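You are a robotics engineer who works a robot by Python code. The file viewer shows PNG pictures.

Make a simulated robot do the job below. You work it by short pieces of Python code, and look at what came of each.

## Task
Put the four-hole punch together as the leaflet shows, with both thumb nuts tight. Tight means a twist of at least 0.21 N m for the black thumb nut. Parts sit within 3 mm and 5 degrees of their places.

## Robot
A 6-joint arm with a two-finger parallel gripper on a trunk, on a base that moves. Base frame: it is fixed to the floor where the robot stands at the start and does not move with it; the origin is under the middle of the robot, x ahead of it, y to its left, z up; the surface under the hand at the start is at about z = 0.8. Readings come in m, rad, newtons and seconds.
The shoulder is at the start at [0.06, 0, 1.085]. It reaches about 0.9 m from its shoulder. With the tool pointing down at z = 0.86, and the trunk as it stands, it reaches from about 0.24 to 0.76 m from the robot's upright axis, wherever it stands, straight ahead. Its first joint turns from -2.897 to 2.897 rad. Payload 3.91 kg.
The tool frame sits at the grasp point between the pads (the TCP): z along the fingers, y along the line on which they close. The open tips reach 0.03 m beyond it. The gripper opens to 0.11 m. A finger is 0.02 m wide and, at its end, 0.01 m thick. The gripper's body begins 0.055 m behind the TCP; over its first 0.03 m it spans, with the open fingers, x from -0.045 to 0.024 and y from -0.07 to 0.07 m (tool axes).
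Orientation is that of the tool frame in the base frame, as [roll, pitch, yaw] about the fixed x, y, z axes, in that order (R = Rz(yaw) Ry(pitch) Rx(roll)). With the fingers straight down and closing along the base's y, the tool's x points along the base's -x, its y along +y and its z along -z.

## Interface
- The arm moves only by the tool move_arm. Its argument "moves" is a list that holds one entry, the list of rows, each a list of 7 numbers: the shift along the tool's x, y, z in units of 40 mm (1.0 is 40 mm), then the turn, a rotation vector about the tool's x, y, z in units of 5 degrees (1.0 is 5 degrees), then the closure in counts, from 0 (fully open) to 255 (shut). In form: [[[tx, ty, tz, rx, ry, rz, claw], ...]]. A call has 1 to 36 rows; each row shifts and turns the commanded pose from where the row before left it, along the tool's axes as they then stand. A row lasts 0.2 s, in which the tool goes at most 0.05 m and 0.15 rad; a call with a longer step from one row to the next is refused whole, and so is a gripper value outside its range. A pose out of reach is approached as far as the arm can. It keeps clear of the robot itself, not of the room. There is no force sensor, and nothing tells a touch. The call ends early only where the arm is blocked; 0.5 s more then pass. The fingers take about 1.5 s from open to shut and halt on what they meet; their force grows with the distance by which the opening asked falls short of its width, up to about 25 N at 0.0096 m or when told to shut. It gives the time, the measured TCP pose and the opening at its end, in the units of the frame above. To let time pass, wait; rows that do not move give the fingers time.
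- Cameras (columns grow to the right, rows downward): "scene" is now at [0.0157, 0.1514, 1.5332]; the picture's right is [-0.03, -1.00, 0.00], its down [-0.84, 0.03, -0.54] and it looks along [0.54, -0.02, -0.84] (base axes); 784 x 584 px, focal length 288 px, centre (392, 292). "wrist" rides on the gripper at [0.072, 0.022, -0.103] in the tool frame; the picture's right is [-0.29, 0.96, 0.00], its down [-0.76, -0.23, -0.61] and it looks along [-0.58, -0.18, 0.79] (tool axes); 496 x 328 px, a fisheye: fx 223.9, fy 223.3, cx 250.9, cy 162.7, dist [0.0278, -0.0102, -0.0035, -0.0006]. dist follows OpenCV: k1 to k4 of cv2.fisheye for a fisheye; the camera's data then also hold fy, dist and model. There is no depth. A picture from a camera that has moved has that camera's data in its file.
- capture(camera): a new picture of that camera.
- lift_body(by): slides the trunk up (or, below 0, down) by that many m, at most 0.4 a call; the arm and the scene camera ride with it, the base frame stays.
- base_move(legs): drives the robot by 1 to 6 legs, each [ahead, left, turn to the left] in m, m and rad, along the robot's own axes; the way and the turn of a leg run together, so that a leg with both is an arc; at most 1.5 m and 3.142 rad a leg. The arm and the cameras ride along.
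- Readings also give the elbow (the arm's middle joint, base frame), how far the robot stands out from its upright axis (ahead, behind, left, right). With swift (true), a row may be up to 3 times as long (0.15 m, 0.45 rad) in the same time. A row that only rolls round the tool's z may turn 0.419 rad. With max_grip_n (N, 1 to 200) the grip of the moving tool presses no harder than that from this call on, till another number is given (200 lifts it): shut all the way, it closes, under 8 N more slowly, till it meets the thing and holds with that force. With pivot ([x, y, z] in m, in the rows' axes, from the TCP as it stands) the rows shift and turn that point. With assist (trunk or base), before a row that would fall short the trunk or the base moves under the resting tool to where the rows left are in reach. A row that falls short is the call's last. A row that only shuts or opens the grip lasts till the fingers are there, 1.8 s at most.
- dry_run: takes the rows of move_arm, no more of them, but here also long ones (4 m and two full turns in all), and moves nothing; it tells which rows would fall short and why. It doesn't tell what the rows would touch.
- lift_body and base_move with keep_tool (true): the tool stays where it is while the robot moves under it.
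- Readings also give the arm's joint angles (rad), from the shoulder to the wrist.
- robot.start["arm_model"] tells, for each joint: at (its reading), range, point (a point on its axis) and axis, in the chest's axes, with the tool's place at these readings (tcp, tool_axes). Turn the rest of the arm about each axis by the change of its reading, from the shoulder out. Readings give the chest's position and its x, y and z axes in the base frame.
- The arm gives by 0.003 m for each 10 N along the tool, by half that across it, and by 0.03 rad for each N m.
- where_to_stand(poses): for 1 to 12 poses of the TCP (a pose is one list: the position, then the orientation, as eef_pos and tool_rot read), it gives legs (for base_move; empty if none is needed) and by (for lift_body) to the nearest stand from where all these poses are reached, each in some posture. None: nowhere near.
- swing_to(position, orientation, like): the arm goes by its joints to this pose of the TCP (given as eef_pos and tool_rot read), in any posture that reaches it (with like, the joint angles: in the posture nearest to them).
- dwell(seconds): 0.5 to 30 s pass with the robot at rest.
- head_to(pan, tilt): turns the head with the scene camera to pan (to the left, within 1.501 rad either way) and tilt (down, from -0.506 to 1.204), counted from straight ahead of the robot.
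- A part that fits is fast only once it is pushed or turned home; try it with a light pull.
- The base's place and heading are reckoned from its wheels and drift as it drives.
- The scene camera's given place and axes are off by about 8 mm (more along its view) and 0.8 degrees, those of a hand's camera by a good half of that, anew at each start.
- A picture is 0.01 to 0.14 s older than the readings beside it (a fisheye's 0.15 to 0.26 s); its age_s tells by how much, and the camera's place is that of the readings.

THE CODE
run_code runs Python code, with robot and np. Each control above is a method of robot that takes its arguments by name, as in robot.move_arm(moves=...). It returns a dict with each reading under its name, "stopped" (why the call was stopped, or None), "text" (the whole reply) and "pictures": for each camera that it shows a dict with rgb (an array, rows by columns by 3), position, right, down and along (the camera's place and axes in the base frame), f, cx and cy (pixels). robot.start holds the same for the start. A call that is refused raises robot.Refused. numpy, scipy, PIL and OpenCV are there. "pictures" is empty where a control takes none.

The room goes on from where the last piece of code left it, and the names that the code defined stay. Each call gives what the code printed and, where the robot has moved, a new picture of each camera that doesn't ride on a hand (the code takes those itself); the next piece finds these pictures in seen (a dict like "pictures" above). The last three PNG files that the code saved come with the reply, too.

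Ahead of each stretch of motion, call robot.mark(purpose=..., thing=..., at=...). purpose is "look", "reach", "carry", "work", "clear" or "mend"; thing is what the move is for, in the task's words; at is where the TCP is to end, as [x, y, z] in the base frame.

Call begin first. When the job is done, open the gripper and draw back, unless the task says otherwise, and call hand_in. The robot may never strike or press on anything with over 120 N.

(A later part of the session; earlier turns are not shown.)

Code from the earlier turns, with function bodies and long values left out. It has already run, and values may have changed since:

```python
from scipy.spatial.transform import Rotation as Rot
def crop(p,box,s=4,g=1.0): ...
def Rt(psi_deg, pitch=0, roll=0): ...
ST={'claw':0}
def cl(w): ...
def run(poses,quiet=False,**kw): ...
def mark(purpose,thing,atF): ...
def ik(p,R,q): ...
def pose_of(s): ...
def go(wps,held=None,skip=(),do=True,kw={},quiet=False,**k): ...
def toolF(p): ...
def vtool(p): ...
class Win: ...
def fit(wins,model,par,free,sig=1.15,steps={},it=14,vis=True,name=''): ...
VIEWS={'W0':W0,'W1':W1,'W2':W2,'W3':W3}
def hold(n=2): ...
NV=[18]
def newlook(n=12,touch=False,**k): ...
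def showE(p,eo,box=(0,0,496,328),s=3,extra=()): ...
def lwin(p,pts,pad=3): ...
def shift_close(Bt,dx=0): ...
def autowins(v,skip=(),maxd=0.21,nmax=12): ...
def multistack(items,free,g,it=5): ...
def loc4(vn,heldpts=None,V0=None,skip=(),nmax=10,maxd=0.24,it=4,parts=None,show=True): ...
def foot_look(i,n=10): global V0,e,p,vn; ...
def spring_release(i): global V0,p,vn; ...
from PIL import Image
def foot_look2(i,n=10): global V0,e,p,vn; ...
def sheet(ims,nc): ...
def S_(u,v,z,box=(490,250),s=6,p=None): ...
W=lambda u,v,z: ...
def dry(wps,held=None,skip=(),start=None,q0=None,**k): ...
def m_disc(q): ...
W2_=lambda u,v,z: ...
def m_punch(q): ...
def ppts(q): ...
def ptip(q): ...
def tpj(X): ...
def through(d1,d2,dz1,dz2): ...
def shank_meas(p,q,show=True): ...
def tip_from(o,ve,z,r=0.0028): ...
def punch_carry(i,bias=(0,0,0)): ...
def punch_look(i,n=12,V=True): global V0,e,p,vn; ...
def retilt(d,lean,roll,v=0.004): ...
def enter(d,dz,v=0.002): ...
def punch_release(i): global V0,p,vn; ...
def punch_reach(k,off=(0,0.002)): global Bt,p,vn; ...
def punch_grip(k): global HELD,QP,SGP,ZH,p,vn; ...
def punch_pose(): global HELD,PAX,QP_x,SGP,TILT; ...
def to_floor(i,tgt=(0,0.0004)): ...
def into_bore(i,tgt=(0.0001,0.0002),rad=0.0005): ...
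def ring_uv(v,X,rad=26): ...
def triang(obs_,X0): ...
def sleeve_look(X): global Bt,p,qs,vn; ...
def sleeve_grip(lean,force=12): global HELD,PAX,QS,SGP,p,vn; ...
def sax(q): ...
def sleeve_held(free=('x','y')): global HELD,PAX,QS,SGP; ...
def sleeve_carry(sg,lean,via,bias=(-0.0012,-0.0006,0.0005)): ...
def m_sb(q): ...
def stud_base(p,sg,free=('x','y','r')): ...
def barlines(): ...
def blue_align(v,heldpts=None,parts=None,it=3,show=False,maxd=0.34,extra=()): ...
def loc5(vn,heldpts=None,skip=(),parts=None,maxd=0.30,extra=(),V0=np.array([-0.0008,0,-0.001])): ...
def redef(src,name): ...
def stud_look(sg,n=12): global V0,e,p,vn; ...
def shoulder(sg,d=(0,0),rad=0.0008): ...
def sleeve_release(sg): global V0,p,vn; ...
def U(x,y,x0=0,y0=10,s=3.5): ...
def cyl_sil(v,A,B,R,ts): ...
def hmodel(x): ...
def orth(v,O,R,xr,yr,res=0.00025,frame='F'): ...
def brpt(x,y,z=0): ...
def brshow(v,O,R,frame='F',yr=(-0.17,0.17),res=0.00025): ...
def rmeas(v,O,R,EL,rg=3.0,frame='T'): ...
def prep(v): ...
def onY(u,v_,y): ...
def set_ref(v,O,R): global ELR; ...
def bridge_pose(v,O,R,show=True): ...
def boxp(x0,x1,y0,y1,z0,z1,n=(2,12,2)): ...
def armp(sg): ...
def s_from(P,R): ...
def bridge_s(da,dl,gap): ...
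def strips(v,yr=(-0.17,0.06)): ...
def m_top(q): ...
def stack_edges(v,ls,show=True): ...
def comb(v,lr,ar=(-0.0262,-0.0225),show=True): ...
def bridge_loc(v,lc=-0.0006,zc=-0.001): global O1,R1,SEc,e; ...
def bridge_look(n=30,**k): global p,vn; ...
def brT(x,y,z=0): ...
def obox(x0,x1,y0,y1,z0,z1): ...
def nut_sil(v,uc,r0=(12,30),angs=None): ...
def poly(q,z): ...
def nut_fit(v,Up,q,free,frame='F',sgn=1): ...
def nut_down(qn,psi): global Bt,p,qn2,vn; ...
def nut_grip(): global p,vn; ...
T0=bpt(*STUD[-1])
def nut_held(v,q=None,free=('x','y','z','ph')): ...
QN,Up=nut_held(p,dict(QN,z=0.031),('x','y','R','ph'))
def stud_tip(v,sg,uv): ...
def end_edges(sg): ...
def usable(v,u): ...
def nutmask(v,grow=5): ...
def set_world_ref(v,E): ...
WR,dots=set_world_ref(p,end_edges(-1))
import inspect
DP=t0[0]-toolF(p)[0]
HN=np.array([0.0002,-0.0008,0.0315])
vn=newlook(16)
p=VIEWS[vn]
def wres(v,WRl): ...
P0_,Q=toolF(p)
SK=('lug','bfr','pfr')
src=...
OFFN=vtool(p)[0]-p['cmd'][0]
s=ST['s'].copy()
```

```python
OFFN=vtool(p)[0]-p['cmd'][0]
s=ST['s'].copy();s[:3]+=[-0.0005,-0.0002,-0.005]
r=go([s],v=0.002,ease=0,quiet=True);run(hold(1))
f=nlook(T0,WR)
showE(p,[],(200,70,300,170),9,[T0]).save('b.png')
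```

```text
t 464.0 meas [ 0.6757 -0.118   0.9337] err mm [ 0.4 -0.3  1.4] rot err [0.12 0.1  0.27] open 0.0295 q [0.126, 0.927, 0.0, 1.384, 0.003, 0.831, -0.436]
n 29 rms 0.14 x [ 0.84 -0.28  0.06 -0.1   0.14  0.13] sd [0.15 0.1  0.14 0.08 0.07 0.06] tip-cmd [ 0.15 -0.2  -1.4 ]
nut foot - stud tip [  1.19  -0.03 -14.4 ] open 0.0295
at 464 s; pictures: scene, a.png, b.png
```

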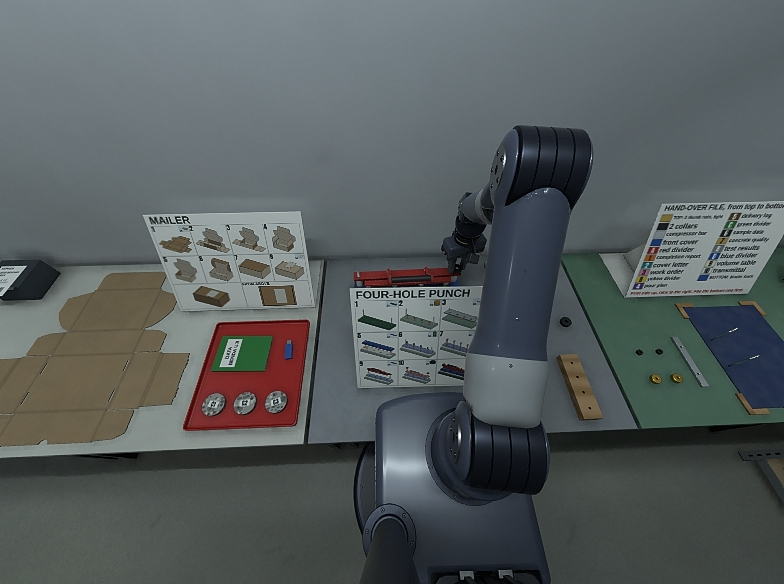

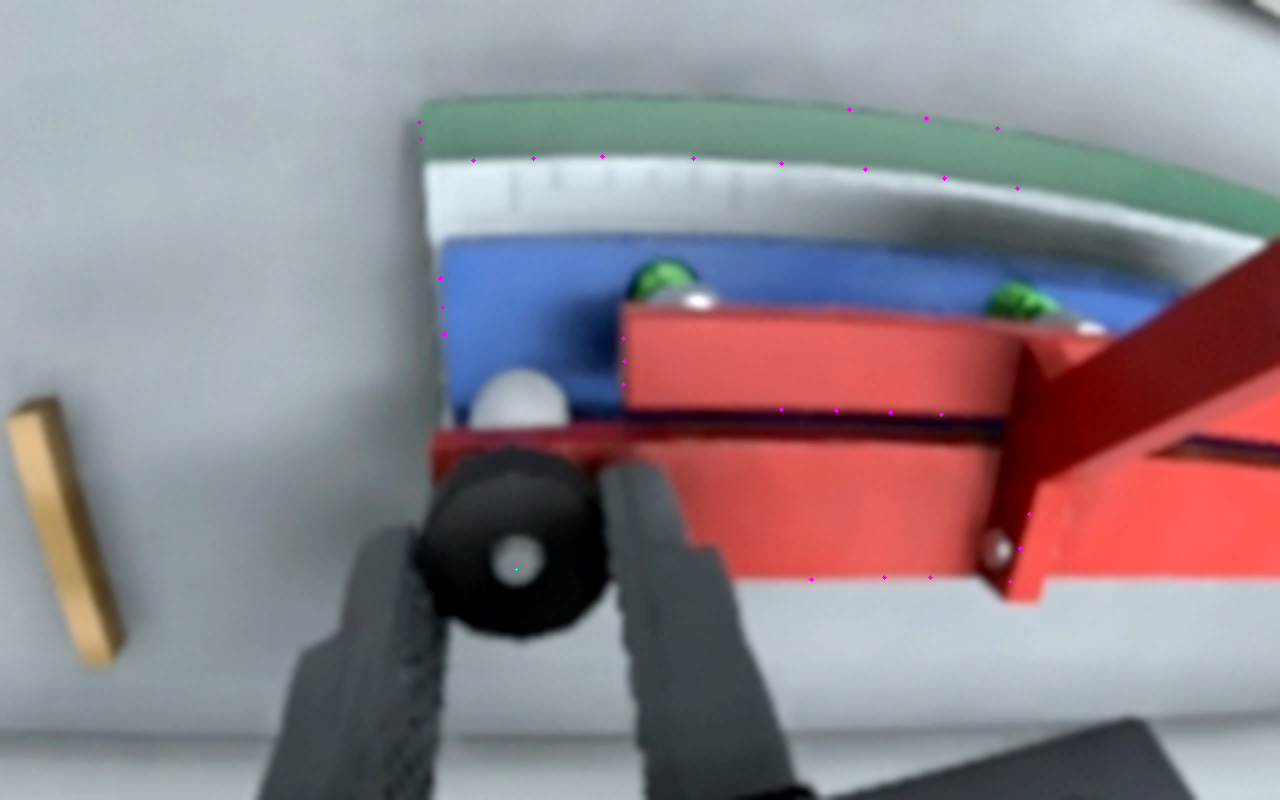

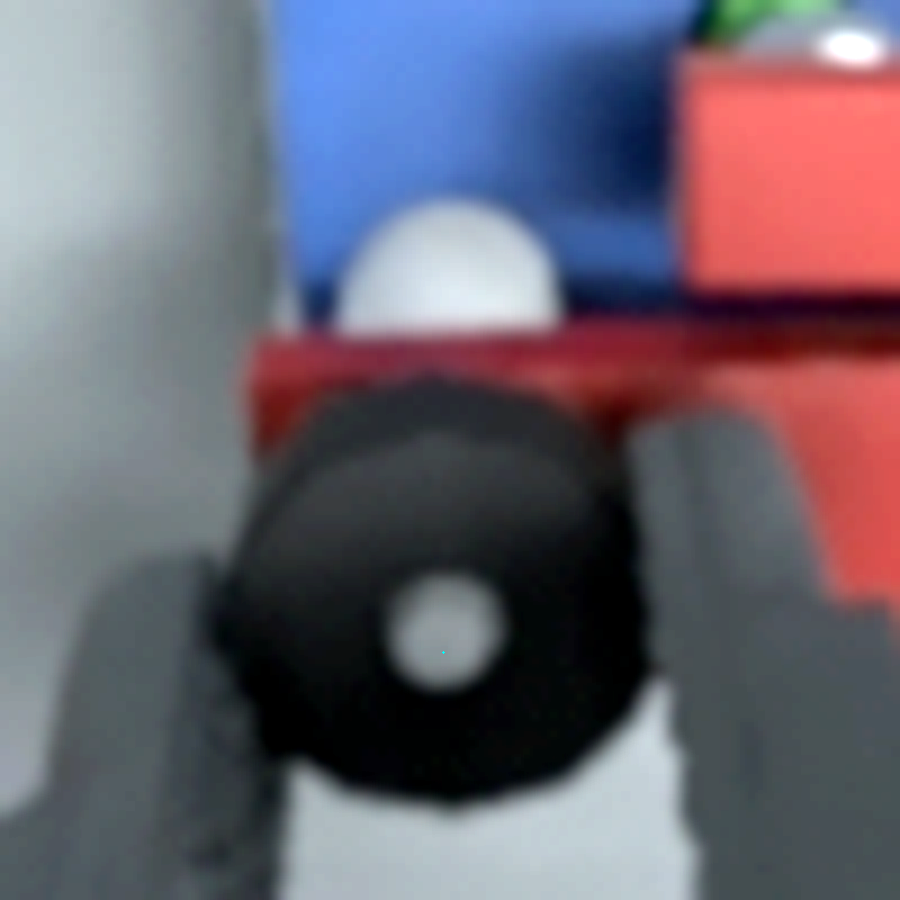

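```python
names=['W%d'%i for i in range(NV[0]-3,NV[0]+1)];print(names)
ims=[]
for n_ in names:
    v=VIEWS[n_];a=v['rgbf'][100:170,215:285];a=np.clip(a/110,0,1)**0.55*255
    ims.append(Image.fromarray(a.astype(np.uint8)).resize((630,630),Image.BICUBIC))
sheet(ims,2).save('a.png')
```

```text
['W221', 'W222', 'W223', 'W224']
at 464 s; pictures: a.png
```

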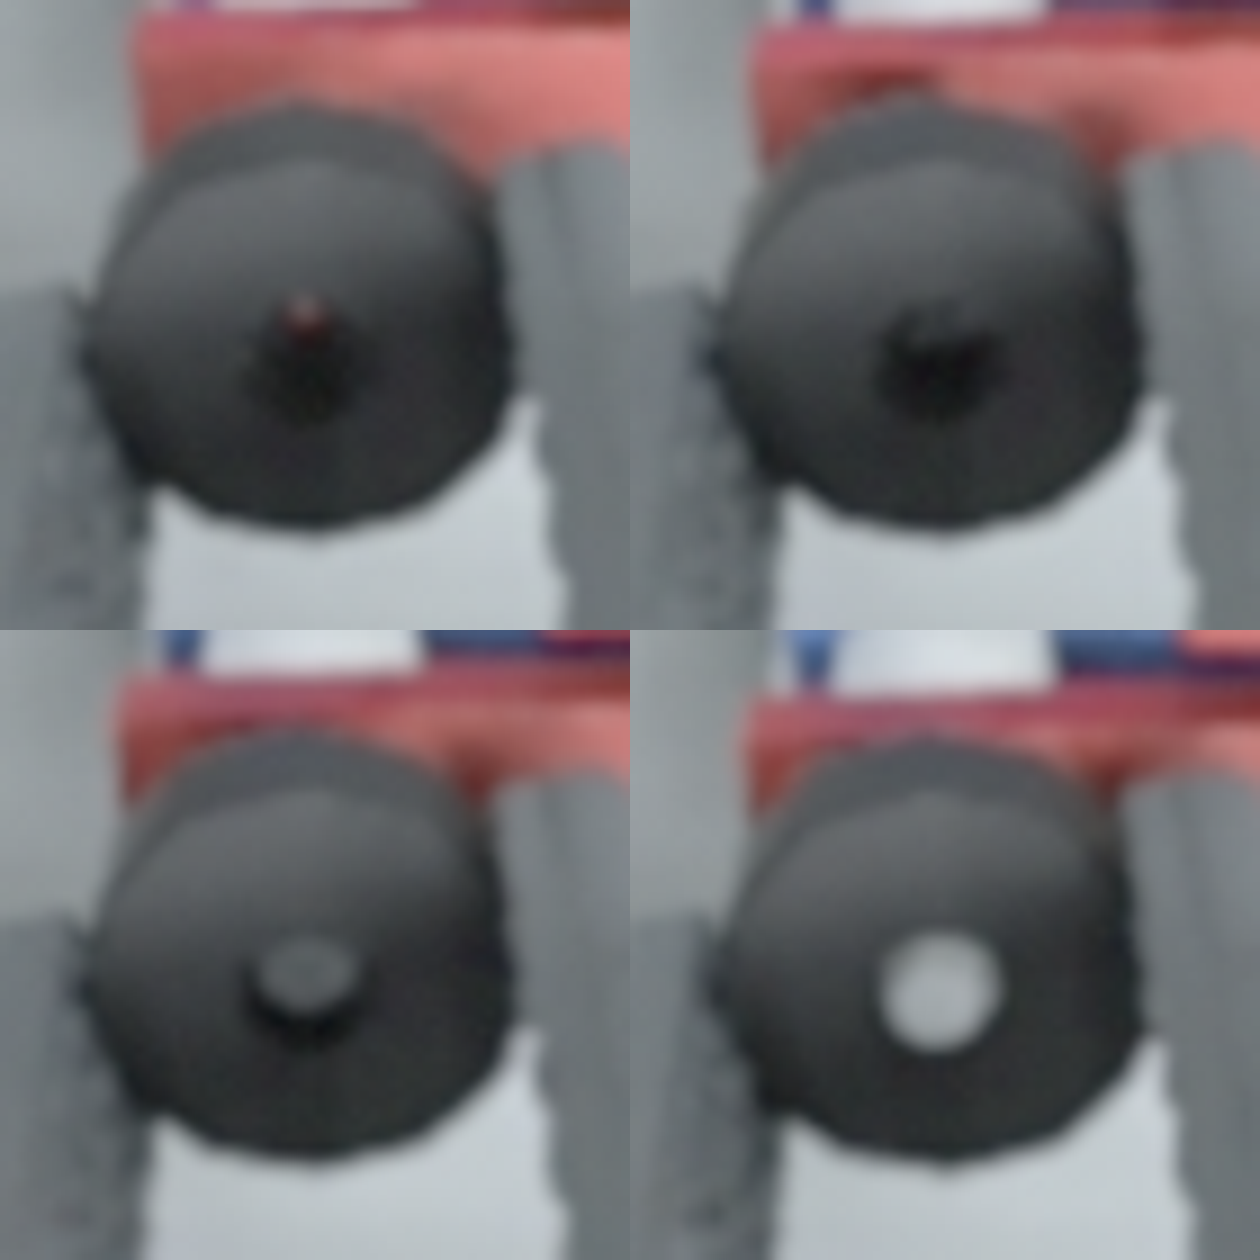

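```python
OFFN=vtool(p)[0]-p['cmd'][0]
s=ST['s'].copy();s[:3]+=[0.0002,0,-0.0025]
r=go([s],v=0.0015,ease=0,quiet=True);run(hold(1))
f=nlook(T0,WR,show=False)
def nzoom(names,nc=2,s=630):
    ims=[]
    for n_ in names:
        v=VIEWS[n_];a=v['rgbf'][100:170,215:285];a=np.clip(a/130,0,1)**0.55*255
        ims.append(Image.fromarray(a.astype(np.uint8)).resize((s,s),Image.BICUBIC))
    return sheet(ims,nc)
nzoom(['W224',vn]).save('a.png')
```

```text
t 464.9 meas [ 0.6757 -0.118   0.9337] err mm [ 0.2 -0.3  3.9] rot err [0.12 0.1  0.27] open 0.0295 q [0.126, 0.929, 0.0, 1.382, 0.003, 0.831, -0.436]
n 29 rms 0.14 x [-0.24 -0.03  2.48 -0.07  0.13  0.12] sd [0.14 0.1  0.14 0.07 0.07 0.06] tip-cmd [-0.08 -0.21  1.09]
nut foot - stud tip [  1.16  -0.04 -14.41] open 0.0295
at 465 s; pictures: scene, a.png
```

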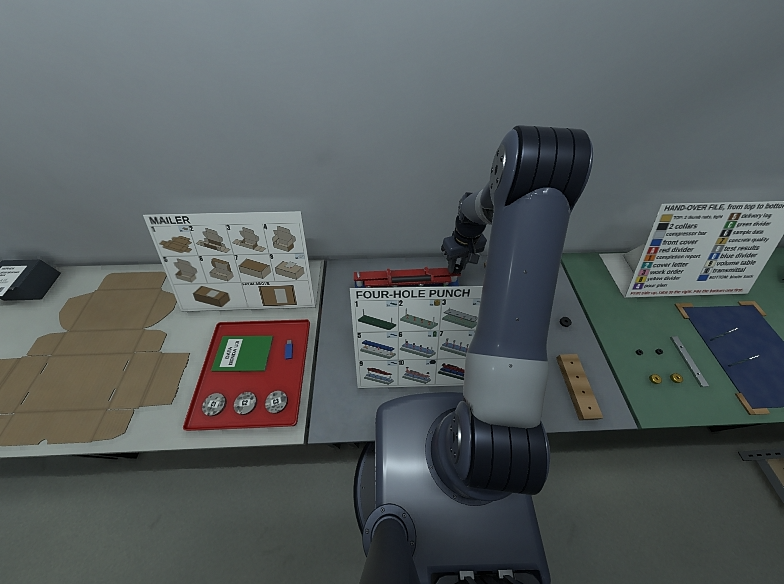

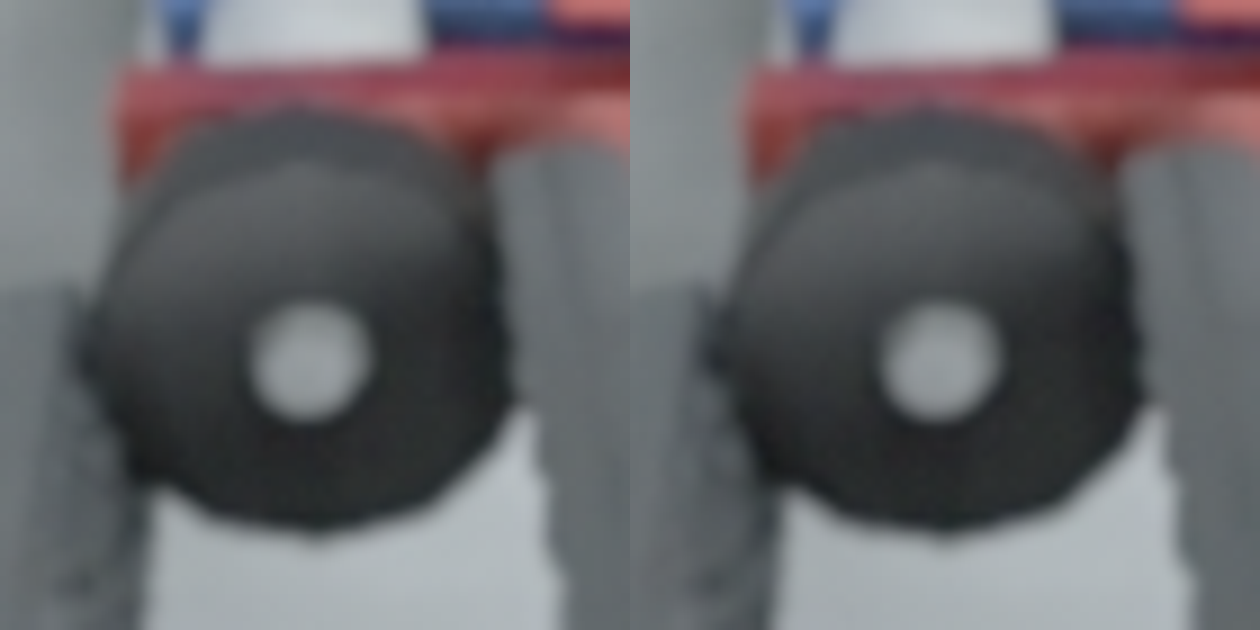

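```python
src='''
def rollrows(deg,step=22.0,ease=1.6,claw=None):
    n=1;T=abs(deg)/step
    while True:
        k=np.arange(n)+0.5;sp=np.minimum(1,np.minimum(k+0.3,n-k+0.3)/ease)
        if sp.sum()>=T: break
        n+=1
    return [[0.0,0.0,0.0,0.0,0.0,float(d/5),float(ST['claw'] if claw is None else claw)] for d in sp/sp.sum()*deg]
'''
redef(src,'rollrows')
src='''
def rawrun(rows,quiet=False,**kw):
    # rows of pure rolls / pure shifts in tool axes; keeps ST up to date (tool straight down)
    r=robot.move_arm(moves=[rows],**kw);s=ST['s'].copy()
    for w in rows:
        s[:3]+=Rt(s[3])@np.array(w[:3])*0.04;s[3]-=w[5]*5
    ST['s']=s;ST['p'],ST['R']=pose_of(s);ST['claw']=rows[-1][6];ST['r']=r;mp,mR=poseF(r);LOG.append((ST['p'].copy(),ST['R'].copy(),r))
    if r['stopped']: print('STOPPED',r['stopped'],r['text'])
    if not quiet: print('t',r['time_s'],'psi %.1f'%s[3],'err mm',np.round((mp-ST['p'])*1000,1),'rot err',np.round(Rot.from_matrix(mR@ST['R'].T).as_rotvec(degrees=True),2),'open',r['opening'],'q',r['joint angles'])
    return r
'''
redef(src,'rawrun')
print(ST['s'],Rt(17.3)[:,2]);S_seat=ST['s'].copy()
rows=rollrows(190,18);print([round(w[5]*5,1) for w in rows])
mark('work','black thumb nut on the right stud',ST['p'])
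r=rawrun(rows+[[0,0,0,0,0,0,255]])
vn=newlook(14);p=VIEWS[vn];crop(p,(0,0,496,328),2.5).save('a.png');nzoom(['W225',vn]).save('b.png')
```

```text
[ 0.6755 -0.1177  0.8998 17.3     0.      0.    ] [ 0.  0. -1.]
[8.6, 17.3, 17.3, 17.3, 17.3, 17.3, 17.3, 17.3, 17.3, 17.3, 17.3, 8.6]
t 467.9 psi -172.7 err mm [-4.3 -1.4  3.6] rot err [-0.14  0.33  0.38] open 0.0289 q [0.126, 0.925, 0.0, 1.393, -0.003, 0.827, 2.883]
at 468 s; pictures: scene, a.png, b.png
```

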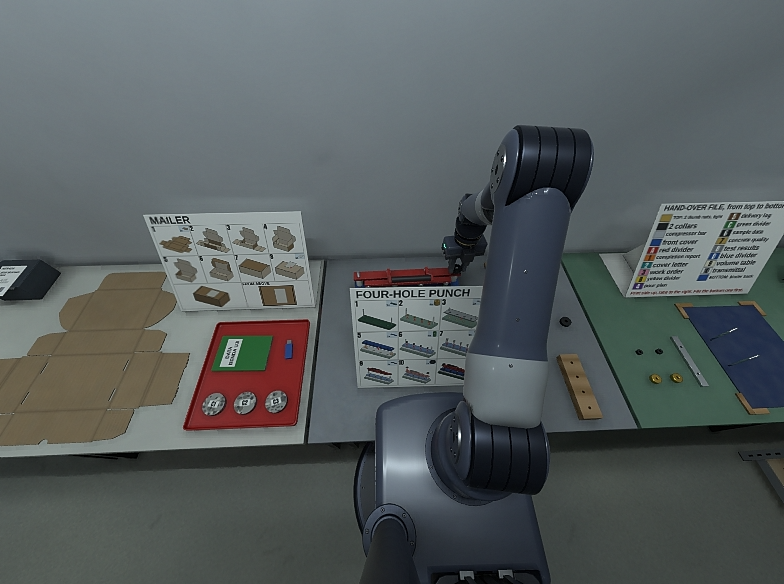

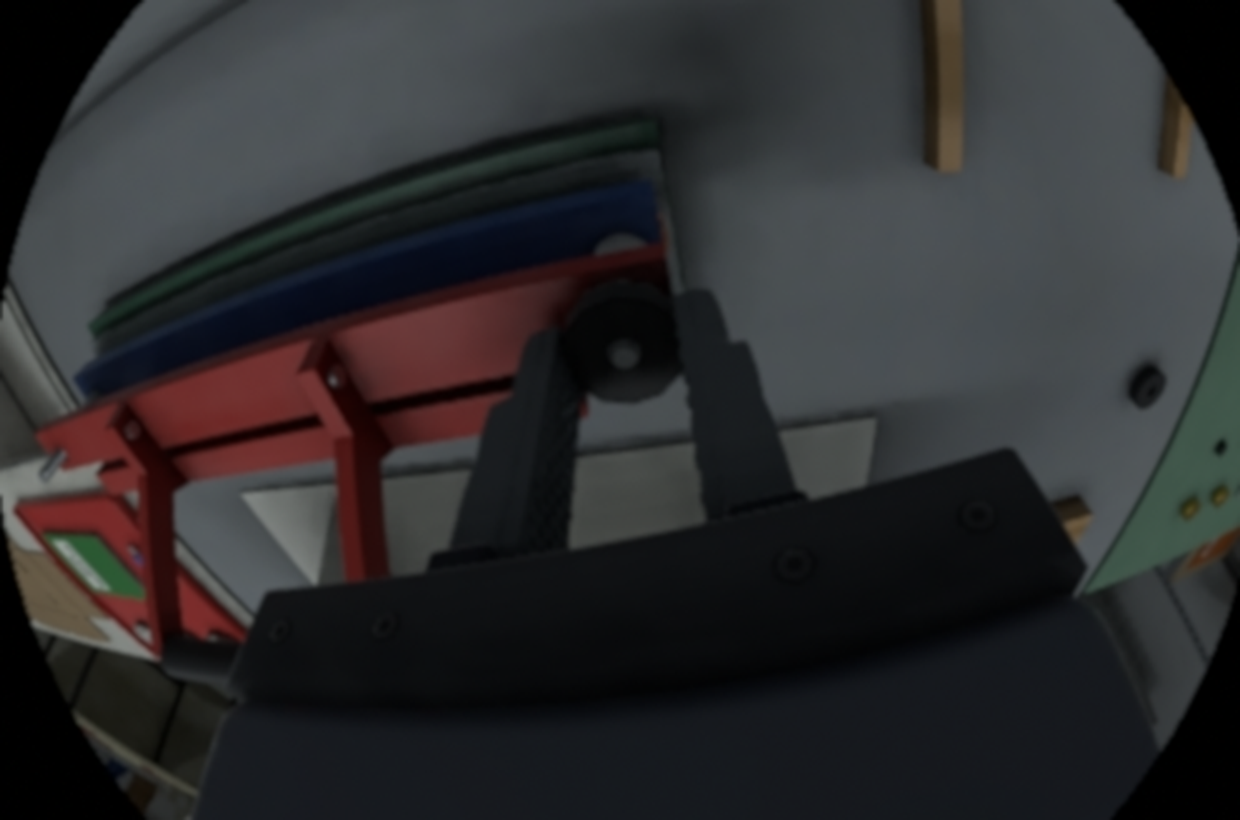

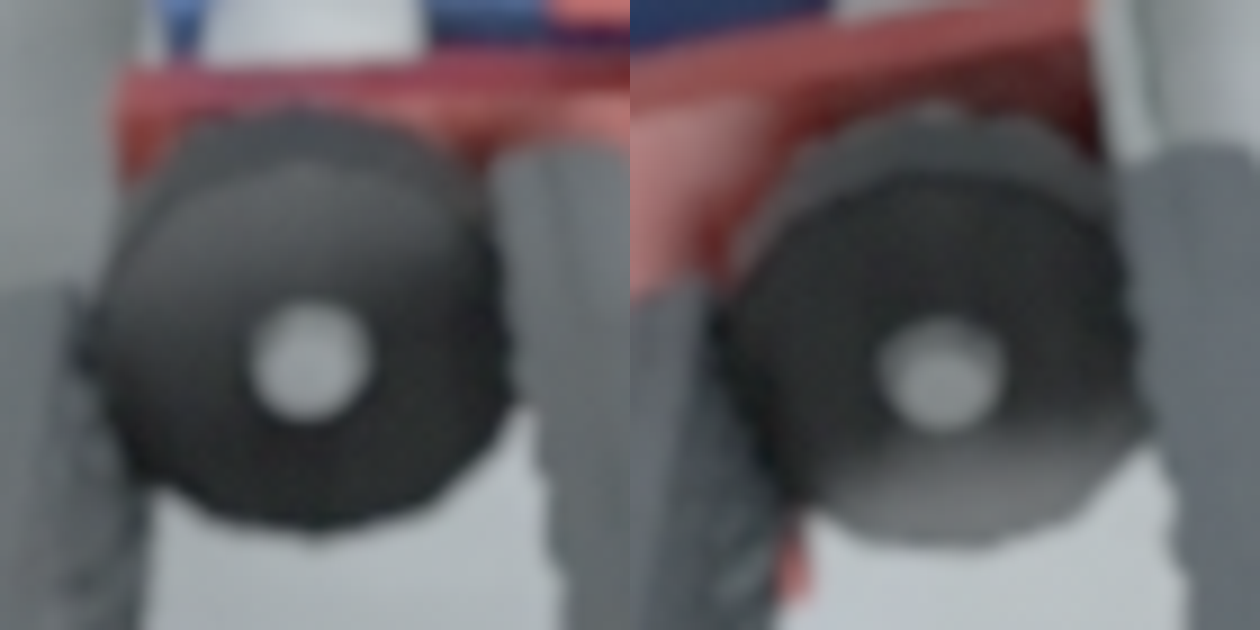

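```python
print(robot.start['arm_model'])
q=np.array(ST['r']['joint angles'])
print(ik(*pose_of(ST['s']),q));print(ik(*pose_of(S_seat),np.array([0.126,0.929,0,1.382,0.003,0.831,-0.436])))
P,Q=toolF(p);print((P-p['cmd'][0])*1000)
```

```text
{'at': [-0.22201, 0.13369, 0.0, 1.67028, -0.00017, 1.33762, 0.22218], 'range': [[-2.86234, 2.86234], [-1.46608, 2.05949], [0.0, 0.0], [0.03491, 2.6529], [-2.86234, 2.86234], [-2.00713, 2.00713], [-3.00197, 3.00197]], 'point': [[0.0598, -0.0005, -0.1655], [0.0597, -0.0006, 0.0002], [0.0739, 0.0025, 0.1084], [0.078, 0.0033, 0.3649], [0.1732, 0.0249, 0.3109], [0.3901, 0.0738, 0.2582], [0.3901, 0.0739, 0.1882]], 'axis': [[0.0003, 0.0006, -1.0], [-0.2202, 0.9754, 0.0005], [0.0, 0.0, 0.0], [-0.2202, 0.9754, 0.0005], [0.9491, 0.2144, -0.2308], [-0.2202, 0.9754, 0.0004], [0.0003, 0.0005, -1.0]], 'slides': [False, False, False, False, False, False, False], 'tcp': [0.3902, 0.0739, 0.0532], 'tool_axes': [[-1.0, 0.0, -0.0003], [0.0, 1.0, 0.0005], [0.0003, 0.0005, -1.0]]}
(array([0.1249, 0.9335, 0.    , 1.3851, 0.0008, 0.8226, 2.8879]), np.float64(1.2650721988133974e-05))
(array([ 0.1247,  0.9332,  0.    ,  1.3857,  0.0009,  0.8222, -0.4281]), np.float64(1.286757128375483e-05))
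        if len(out)<4: continue
        out=np.array(out);c=np.polyfit(out[:,1],out[:,0],1);res[nm]=(out,c)
        if show: print(nm,len(out),'a@0 %.2f a@-60 %.2f yaw %.2f sd %.2f'%(c[1]*1000,np.polyval(c,-0.06)*1000,-np.degrees(c[0]),np.std(np.polyval(c,out[:,1])-out[:,0])*1000),'l range',(out[:,1].min()*1000).round(),(out[:,1].max()*1000).round())
    return res

[-4.4508 -0.7544  1.6257]
at 468 s; pictures: none, as the robot has not moved
```

```python
for n_ in ('W221','W222','W223','W224','W225','W226'):
    v=VIEWS[n_];print(n_,((toolF(v)[0]-v['cmd'][0])*1000).round(2),Rot.from_matrix(toolF(v)[1]@v['cmd'][1].T).as_rotvec(degrees=True).round(2))
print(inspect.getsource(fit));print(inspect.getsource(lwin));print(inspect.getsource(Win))
a=np.clip(p['rgbf']/120,0,1)**0.6*255
Image.fromarray(a.astype(np.uint8)).crop((150,30,330,190)).resize((1080,960),Image.BICUBIC).save('a.png')
```

```text
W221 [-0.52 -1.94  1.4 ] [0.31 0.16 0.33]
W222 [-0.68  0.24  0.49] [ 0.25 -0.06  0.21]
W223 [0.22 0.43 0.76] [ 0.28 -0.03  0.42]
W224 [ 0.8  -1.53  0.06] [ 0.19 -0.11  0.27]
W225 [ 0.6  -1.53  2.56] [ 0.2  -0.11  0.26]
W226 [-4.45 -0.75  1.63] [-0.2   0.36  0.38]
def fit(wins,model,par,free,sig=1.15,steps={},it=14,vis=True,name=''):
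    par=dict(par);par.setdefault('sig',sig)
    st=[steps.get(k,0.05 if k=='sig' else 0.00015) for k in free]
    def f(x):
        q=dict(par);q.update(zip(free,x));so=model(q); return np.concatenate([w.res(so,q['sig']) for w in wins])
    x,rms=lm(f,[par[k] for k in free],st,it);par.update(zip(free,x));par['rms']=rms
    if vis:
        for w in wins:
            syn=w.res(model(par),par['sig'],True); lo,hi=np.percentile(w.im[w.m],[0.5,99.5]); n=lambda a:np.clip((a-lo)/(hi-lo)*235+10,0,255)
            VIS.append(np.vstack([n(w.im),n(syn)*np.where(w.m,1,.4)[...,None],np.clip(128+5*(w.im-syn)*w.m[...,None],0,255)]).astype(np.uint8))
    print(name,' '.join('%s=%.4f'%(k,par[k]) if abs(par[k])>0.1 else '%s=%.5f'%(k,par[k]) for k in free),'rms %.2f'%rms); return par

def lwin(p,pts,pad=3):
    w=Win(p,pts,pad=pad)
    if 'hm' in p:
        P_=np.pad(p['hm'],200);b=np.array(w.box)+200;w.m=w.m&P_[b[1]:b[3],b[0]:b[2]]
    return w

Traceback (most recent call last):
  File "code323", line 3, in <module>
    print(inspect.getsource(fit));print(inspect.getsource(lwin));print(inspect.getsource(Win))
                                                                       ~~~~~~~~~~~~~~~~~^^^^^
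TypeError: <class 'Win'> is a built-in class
at 468 s; pictures: none, as the robot has not moved
```

```python
a=np.clip(p['rgbf']/120,0,1)**0.6*255
Image.fromarray(a.astype(np.uint8)).crop((150,30,330,190)).resize((1080,960),Image.BICUBIC).save('a.png')
src='''
def radedge(v,uc,r0,angs,ch=(1,1,1),sign=0):
    prep(v);g=sum(c*s for c,s in zip(ch,v['_sp']))/3;out=[]
    for th in angs:
        rs=np.arange(*r0,0.1);d=np.array([np.cos(np.radians(th)),np.sin(np.radians(th))]);S=uc+rs[:,None]*d;pr=map_coordinates(g,[S[:,1],S[:,0]],order=3,prefilter=False);gr=np.gradient(pr);gr=np.abs(gr) if sign==0 else gr*sign
        k=gr.argmax();w=np.clip(gr-0.5*gr[k],0,None)*(np.abs(rs-rs[k])<2);out.append(uc+d*(w@rs)/w.sum())
    return np.array(out)
'''
redef(src,'radedge')
for n_ in ('W223','W224','W225','W226'):
    v=VIEWS[n_];uc=np.array([249.3,139.0])
    e=radedge(v,uc,(16,25),range(62,120,3),sign=1);s_=radedge(v,uc+[0,1],(3,10),range(60,121,10),sign=-1)
    print(n_,'nut far edge mean v %.2f'%e[:,1].mean(),'stud far edge %.2f'%s_[:,1].mean(),'diff %.2f'%(e[:,1].mean()-s_[:,1].mean()))
```

```text
W223 nut far edge mean v 158.57 stud far edge 142.93 diff 15.64
W224 nut far edge mean v 158.73 stud far edge 145.23 diff 13.49
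W225 nut far edge mean v 158.75 stud far edge 145.26 diff 13.48
W226 nut far edge mean v 160.17 stud far edge 146.43 diff 13.74
at 468 s; pictures: a.png
```

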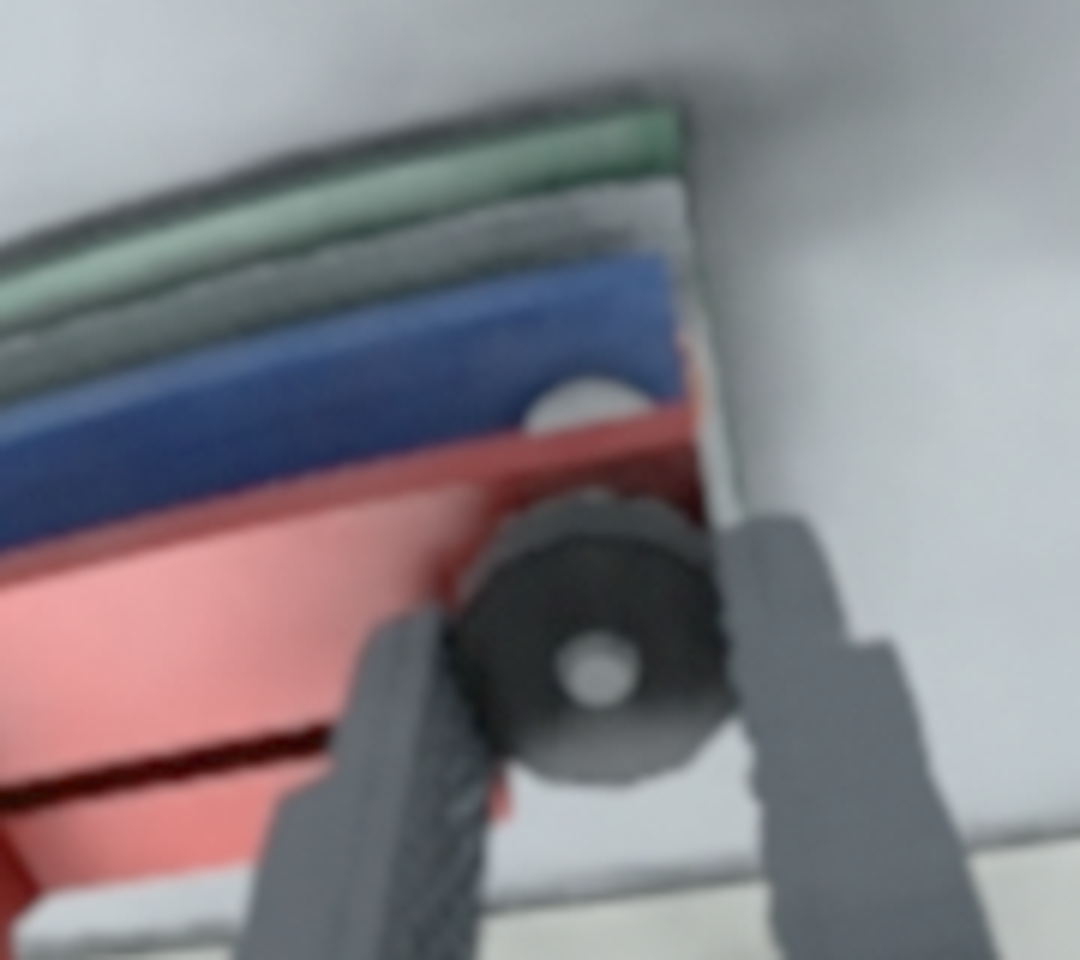

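```python
WO=cl(0.043)
r=rawrun([[0,0,0,0,0,0,WO],[0,0,0,0,0,0,WO]])
vn=newlook(14);p=VIEWS[vn];print(((toolF(p)[0]-p['cmd'][0])*1000).round(2))
def bright(v,box=(150,30,330,190),s=6,top=None):
    a=v['rgbf'][box[1]:box[3],box[0]:box[2]];a=np.clip(a/(top or np.percentile(a,99)),0,1)**0.6*255
    return Image.fromarray(a.astype(np.uint8)).resize((int((box[2]-box[0])*s),int((box[3]-box[1])*s)),Image.BICUBIC)
bright(p).save('a.png')
```

```text
t 468.6 psi -172.7 err mm [-2.  -0.1  0.7] rot err [ 0.14  0.08 -0.14] open 0.0429 q [0.124, 0.93, 0.0, 1.391, 0.002, 0.82, 2.889]
[-1.89 -0.06 -0.13]
at 469 s; pictures: scene, a.png
```

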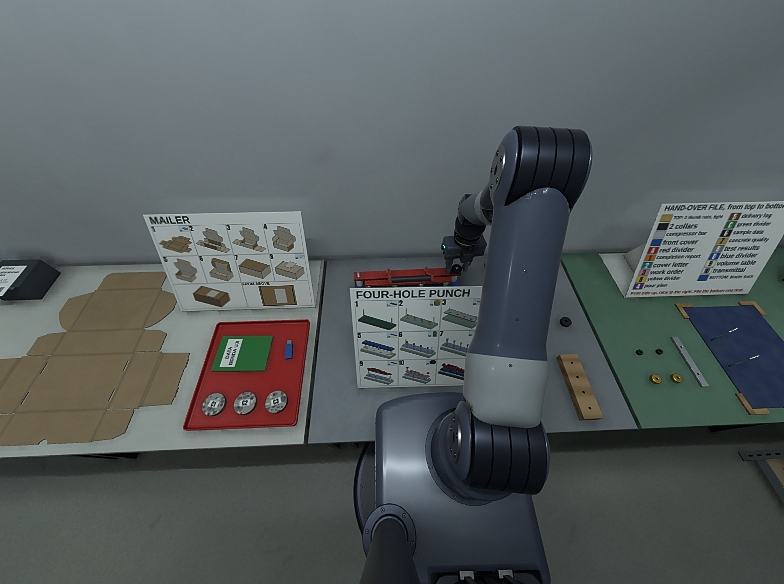

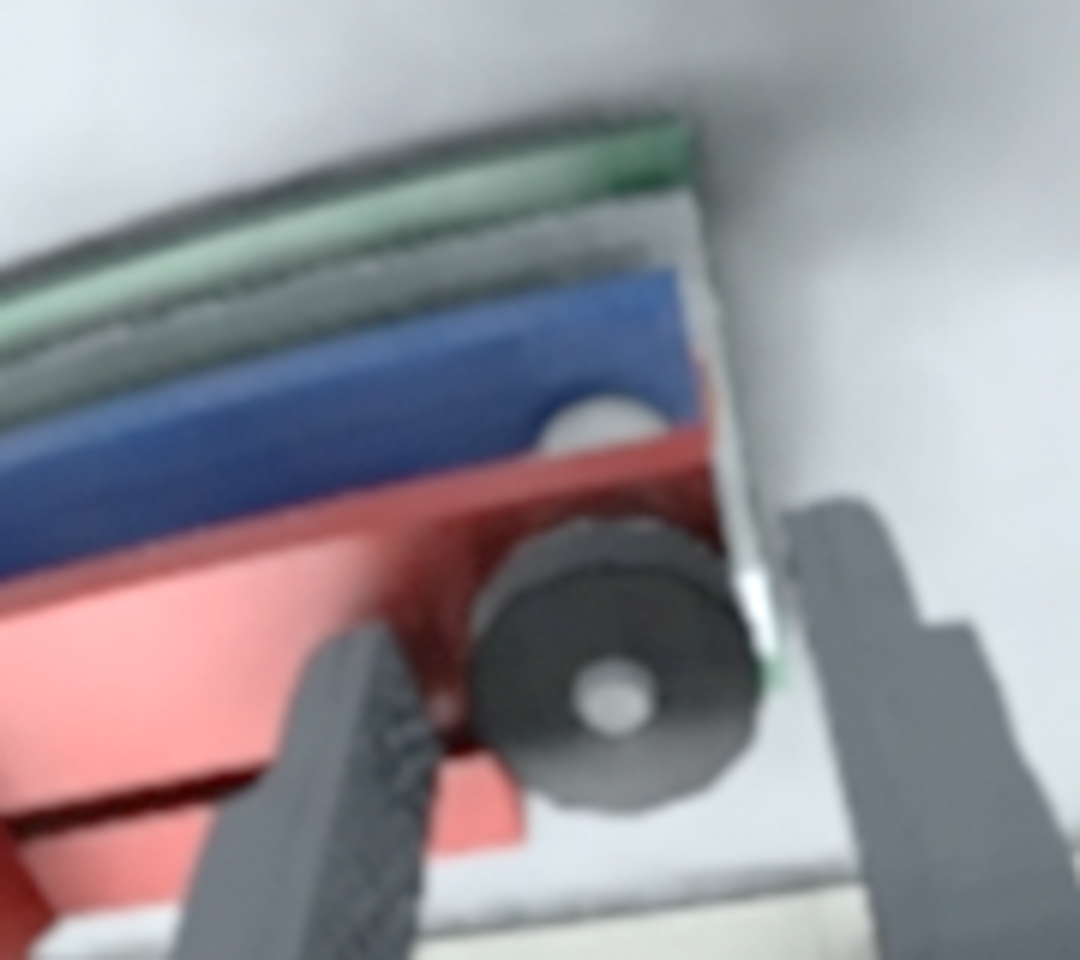

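```python
src='''
def nut_top(v,uc,z=0.020,angs=None,show=True,R=None):
    # top face outline (12-gon) of the nut in the tool frame, from radial edges
    angs=np.arange(0,360,4) if angs is None else angs;q=dict(x=0.0,y=0.0,z=z,ph=0.0,R=R or 0.0159)
    o,Rc=vcam(v,'T');d=Rc@camrays(np.array(float(uc[0])),np.array(float(uc[1])));X=o+d*(z-o[2])/d[2];q['x'],q['y']=X[:2]
    prep(v);fm=fingmask(v['w'],grow=3);lg=[np.log(np.clip(v['rgbf'][...,c],0,None)+25) for c in range(3)]
    for it,rg in enumerate((3.0,2.0,1.8)):
        th=np.radians(angs);Pn=np.c_[q['x']+0.0156*np.cos(th),q['y']+0.0156*np.sin(th),np.full(len(th),z)];U0=pj(v,Pn,'T');N=pj(v,Pn+0.001*np.c_[np.cos(th),np.sin(th),0*th],'T')-U0;N/=np.linalg.norm(N,axis=1)[:,None];U=[]
        for u,n in zip(U0,N):
            ss=np.arange(-rg,rg+.01,0.1);S=u+ss[:,None]*n;pr=np.stack([map_coordinates(s_,[S[:,1],S[:,0]],order=3,prefilter=False) for s_ in v['_sp']],1);g=np.linalg.norm(np.gradient(pr,axis=0),axis=1);k=g.argmax()
            if k<2 or k>len(ss)-3 or g[k]<0.12: continue
            w=np.clip(g-0.6*g[k],0,None)*(np.abs(ss-ss[k])<1.5);e=u+n*(w@ss)/w.sum()
            if fm[int(e[1]),int(e[0])]: U.append(e)
        U=np.array(U);free=['x','y','ph']+([] if R else ['R'])
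        def f(x):
            qq=dict(q);qq.update(zip(free,x));E=ConvexHull(pj(v,poly(qq,z),'T')).equations;return (U@E[:,:2].T+E[:,2]).max(1)
        best=min((least_squares(f,[ph if k=='ph' else q[k] for k in free],x_scale=[3 if k=='ph' else 1e-3 for k in free],loss='soft_l1',f_scale=0.2) for ph in (0,10,20)),key=lambda s:s.cost)
        q.update(zip(free,best.x));q['ph']%=30
    print({k:round(float(q[k]*(1 if k=='ph' else 1000)),2) for k in free},'rms %.2f n %d'%(np.sqrt(np.mean(best.fun**2)),len(U)))
    if show:
        b=(int(uc[0])-35,int(uc[1])-38,int(uc[0])+35,int(uc[1])+32);im=np.array(bright(v,b,9))
        for u in U: cv2.circle(im,tuple(((u-b[:2]+.5)*9).astype(int).tolist()),2,(255,0,255),-1)
        for u in pj(v,poly(q,z),'T'): cv2.circle(im,tuple(((u-b[:2]+.5)*9).astype(int).tolist()),3,(0,255,255),-1)
        q['im']=Image.fromarray(im)
    return q
'''
redef(src,'nut_top')
qs=[nut_top(VIEWS['W223'],(249,138),z=0.021),nut_top(VIEWS['W225'],(249,139),z=0.021),nut_top(VIEWS['W226'],(249,140),z=0.021),nut_top(VIEWS['W227'],(252,144.5),z=0.019)]
sheet([q['im'] for q in qs],2).save('a.png')
```

```text
{'x': 0.61, 'y': -0.68, 'ph': 15.14, 'R': 15.77} rms 0.33 n 47
{'x': 0.37, 'y': -0.72, 'ph': 12.7, 'R': 15.71} rms 0.47 n 46
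{'x': -0.38, 'y': -0.56, 'ph': 8.55, 'R': 16.24} rms 0.16 n 45
{'x': -2.93, 'y': 0.51, 'ph': 8.94, 'R': 16.3} rms 0.29 n 84
at 469 s; pictures: a.png
```

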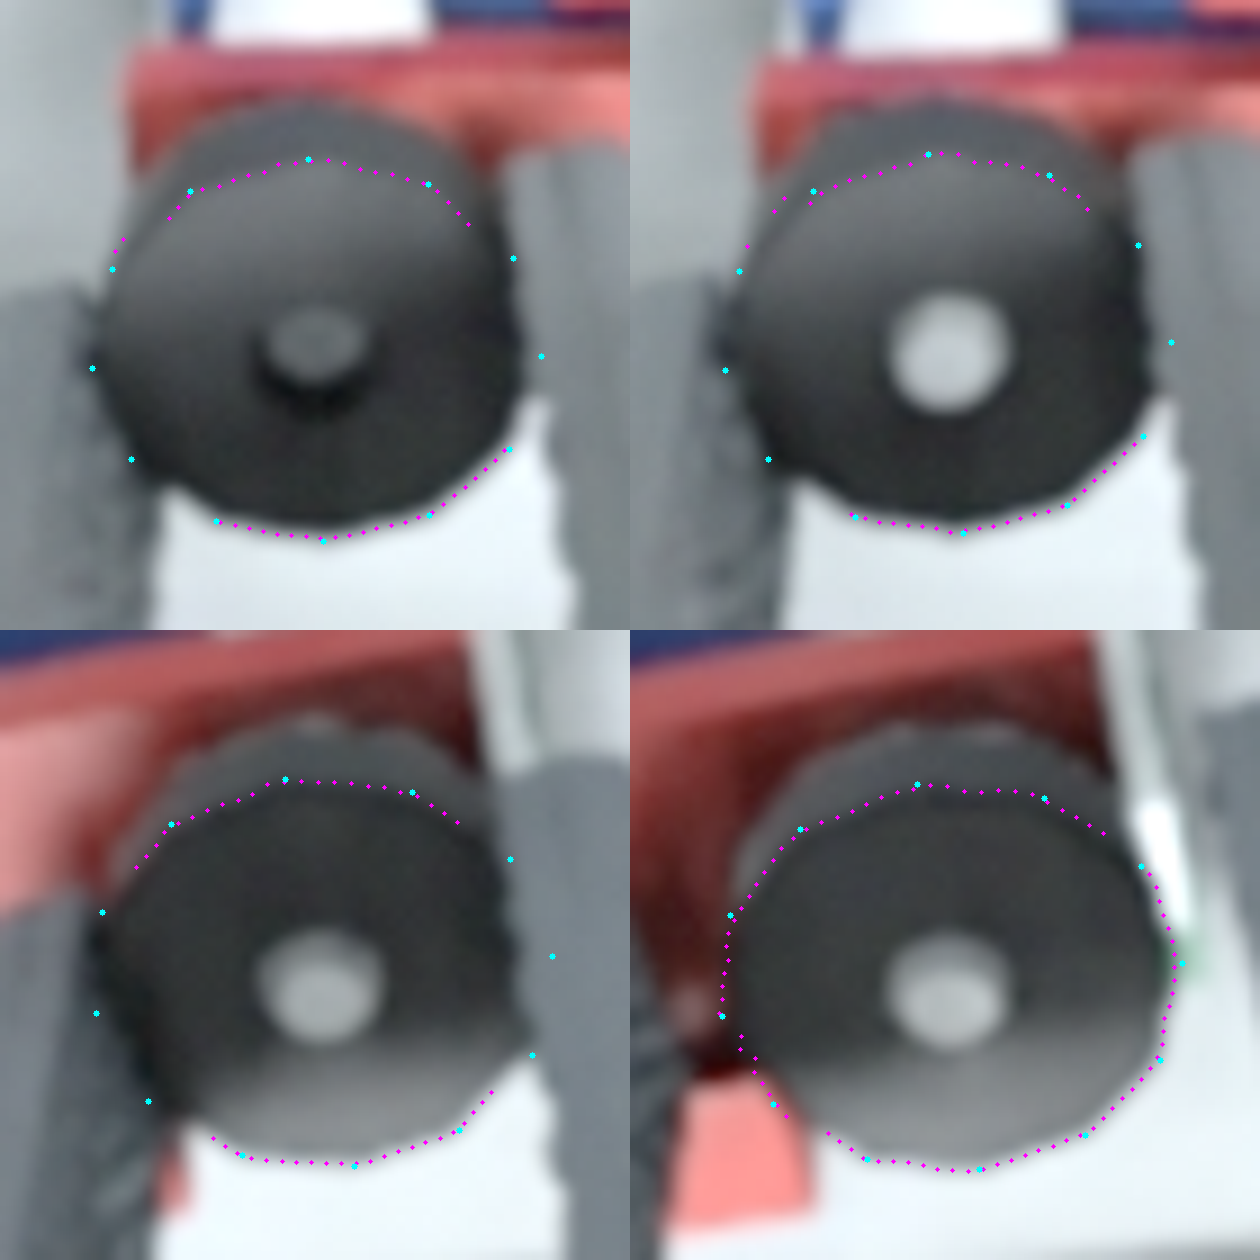

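```python
print(ST['r']["joints allow a turn about the tool's z of"])
src='''
def backturn(deg,d=(0,0,0),first=7.0):
    t=Rt(ST['s'][3]).T@np.array(d,float)/0.04;c=float(ST['claw'])
    rest=rollrows(-(deg-first),23.5,ease=1.0)
    return [[float(t[0]),float(t[1]),float(t[2]),0.0,0.0,-first/5,c]]+rest
'''
redef(src,'backturn')
rows=backturn(333,(-0.002,-0.0008,-0.0003));print([round(w[5]*5,1) for w in rows])
mark('work','black thumb nut on the right stud',ST['p']+[-0.002,-0.0008,0])
r=rawrun(rows);r=rawrun([[0,0,0,0,0,0,WO]],quiet=True)
vn=newlook(14);p=VIEWS[vn];print(((toolF(p)[0]-p['cmd'][0])*1000).round(2),ST['r']['joint angles'])
q=nut_top(p,(250,142),z=0.019);q['im'].save('a.png')
```

```text
[0.0, -5.76]
[-7.0, -17.9, -22.3, -22.3, -22.3, -22.3, -22.3, -22.3, -22.3, -22.3, -22.3, -22.3, -22.3, -22.3, -22.3, -17.9]
t 472.4 psi 160.3 err mm [-0.1 -0.9  1.3] rot err [ 0.19 -0.07  0.28] open 0.0429 q [0.129, 0.927, 0.0, 1.396, 0.005, 0.817, -2.937]
[-1.27 -1.33  0.11] [0.129, 0.927, 0.0, 1.396, 0.005, 0.817, -2.936]
{'x': -1.69, 'y': -1.32, 'ph': 13.47, 'R': 16.12} rms 0.65 n 79
at 473 s; pictures: scene, a.png
```

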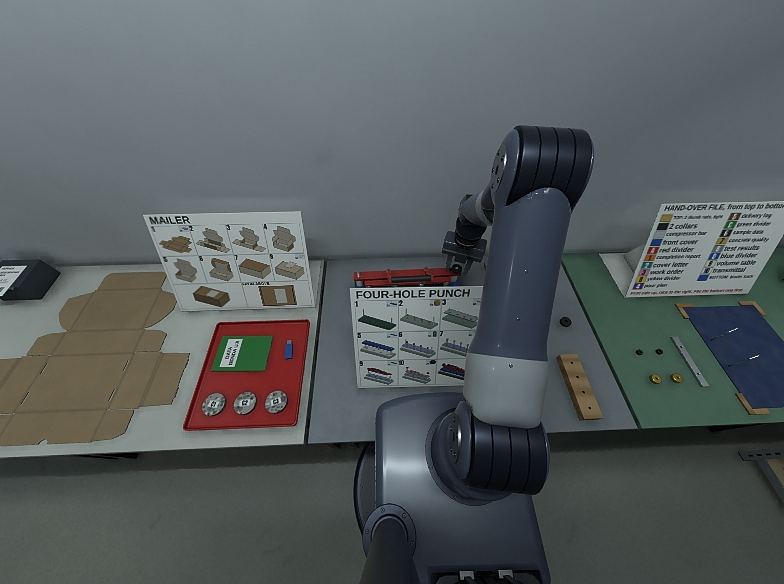

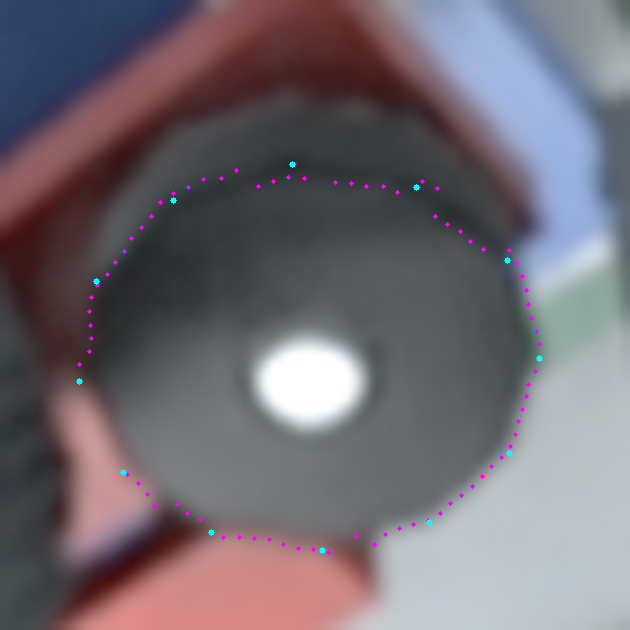

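```python
src='''
def stroke(deg,dz=0.0006,d=(0,0),step=22.5,open_=True,**kw):
    t=Rt(ST['s'][3]).T@np.array([d[0],d[1],-dz],float)/0.04
    rows=[[0.0,0.0,0.0,0.0,0.0,0.0,255.0],[float(t[0]),float(t[1]),float(t[2]),0.0,0.0,6.0/5,255.0]]+rollrows(deg-6,step,ease=1.2,claw=255)
    return rawrun(rows,**kw)
'''
redef(src,'stroke')
r=stroke(333,0.0006,(-0.0002,0.0004))
vn=newlook(10);pg=VIEWS[vn];print(((toolF(pg)[0]-pg['cmd'][0])*1000).round(2));qg=nut_top(pg,(250,142),z=0.019)
r=rawrun([[0,0,0,0,0,0,WO],[0,0,0,0,0,0,WO]])
vn=newlook(14);p=VIEWS[vn];print(((toolF(p)[0]-p['cmd'][0])*1000).round(2))
q=nut_top(p,(250,142),z=0.019);sheet([qs[3]['im'],qg['im'],q['im']],3).save('a.png')
```

```text
t 477.1 psi -172.7 err mm [-1.   1.1  0.6] rot err [0.07 0.18 0.15] open 0.031 q [0.127, 0.929, 0.0, 1.396, 0.0, 0.817, 2.885]
[-0.75 -1.36  0.41]
{'x': -1.18, 'y': -0.62, 'ph': 9.31, 'R': 16.16} rms 0.19 n 52
t 477.8 psi -172.7 err mm [ 0.1 -1.4  0.4] rot err [-0.05  0.17  0.15] open 0.0428 q [0.127, 0.929, 0.0, 1.395, -0.002, 0.819, 2.883]
[-0.88 -1.07  0.34]
{'x': -0.73, 'y': -1.11, 'ph': 12.04, 'R': 16.12} rms 0.42 n 82
at 478 s; pictures: scene, a.png
```

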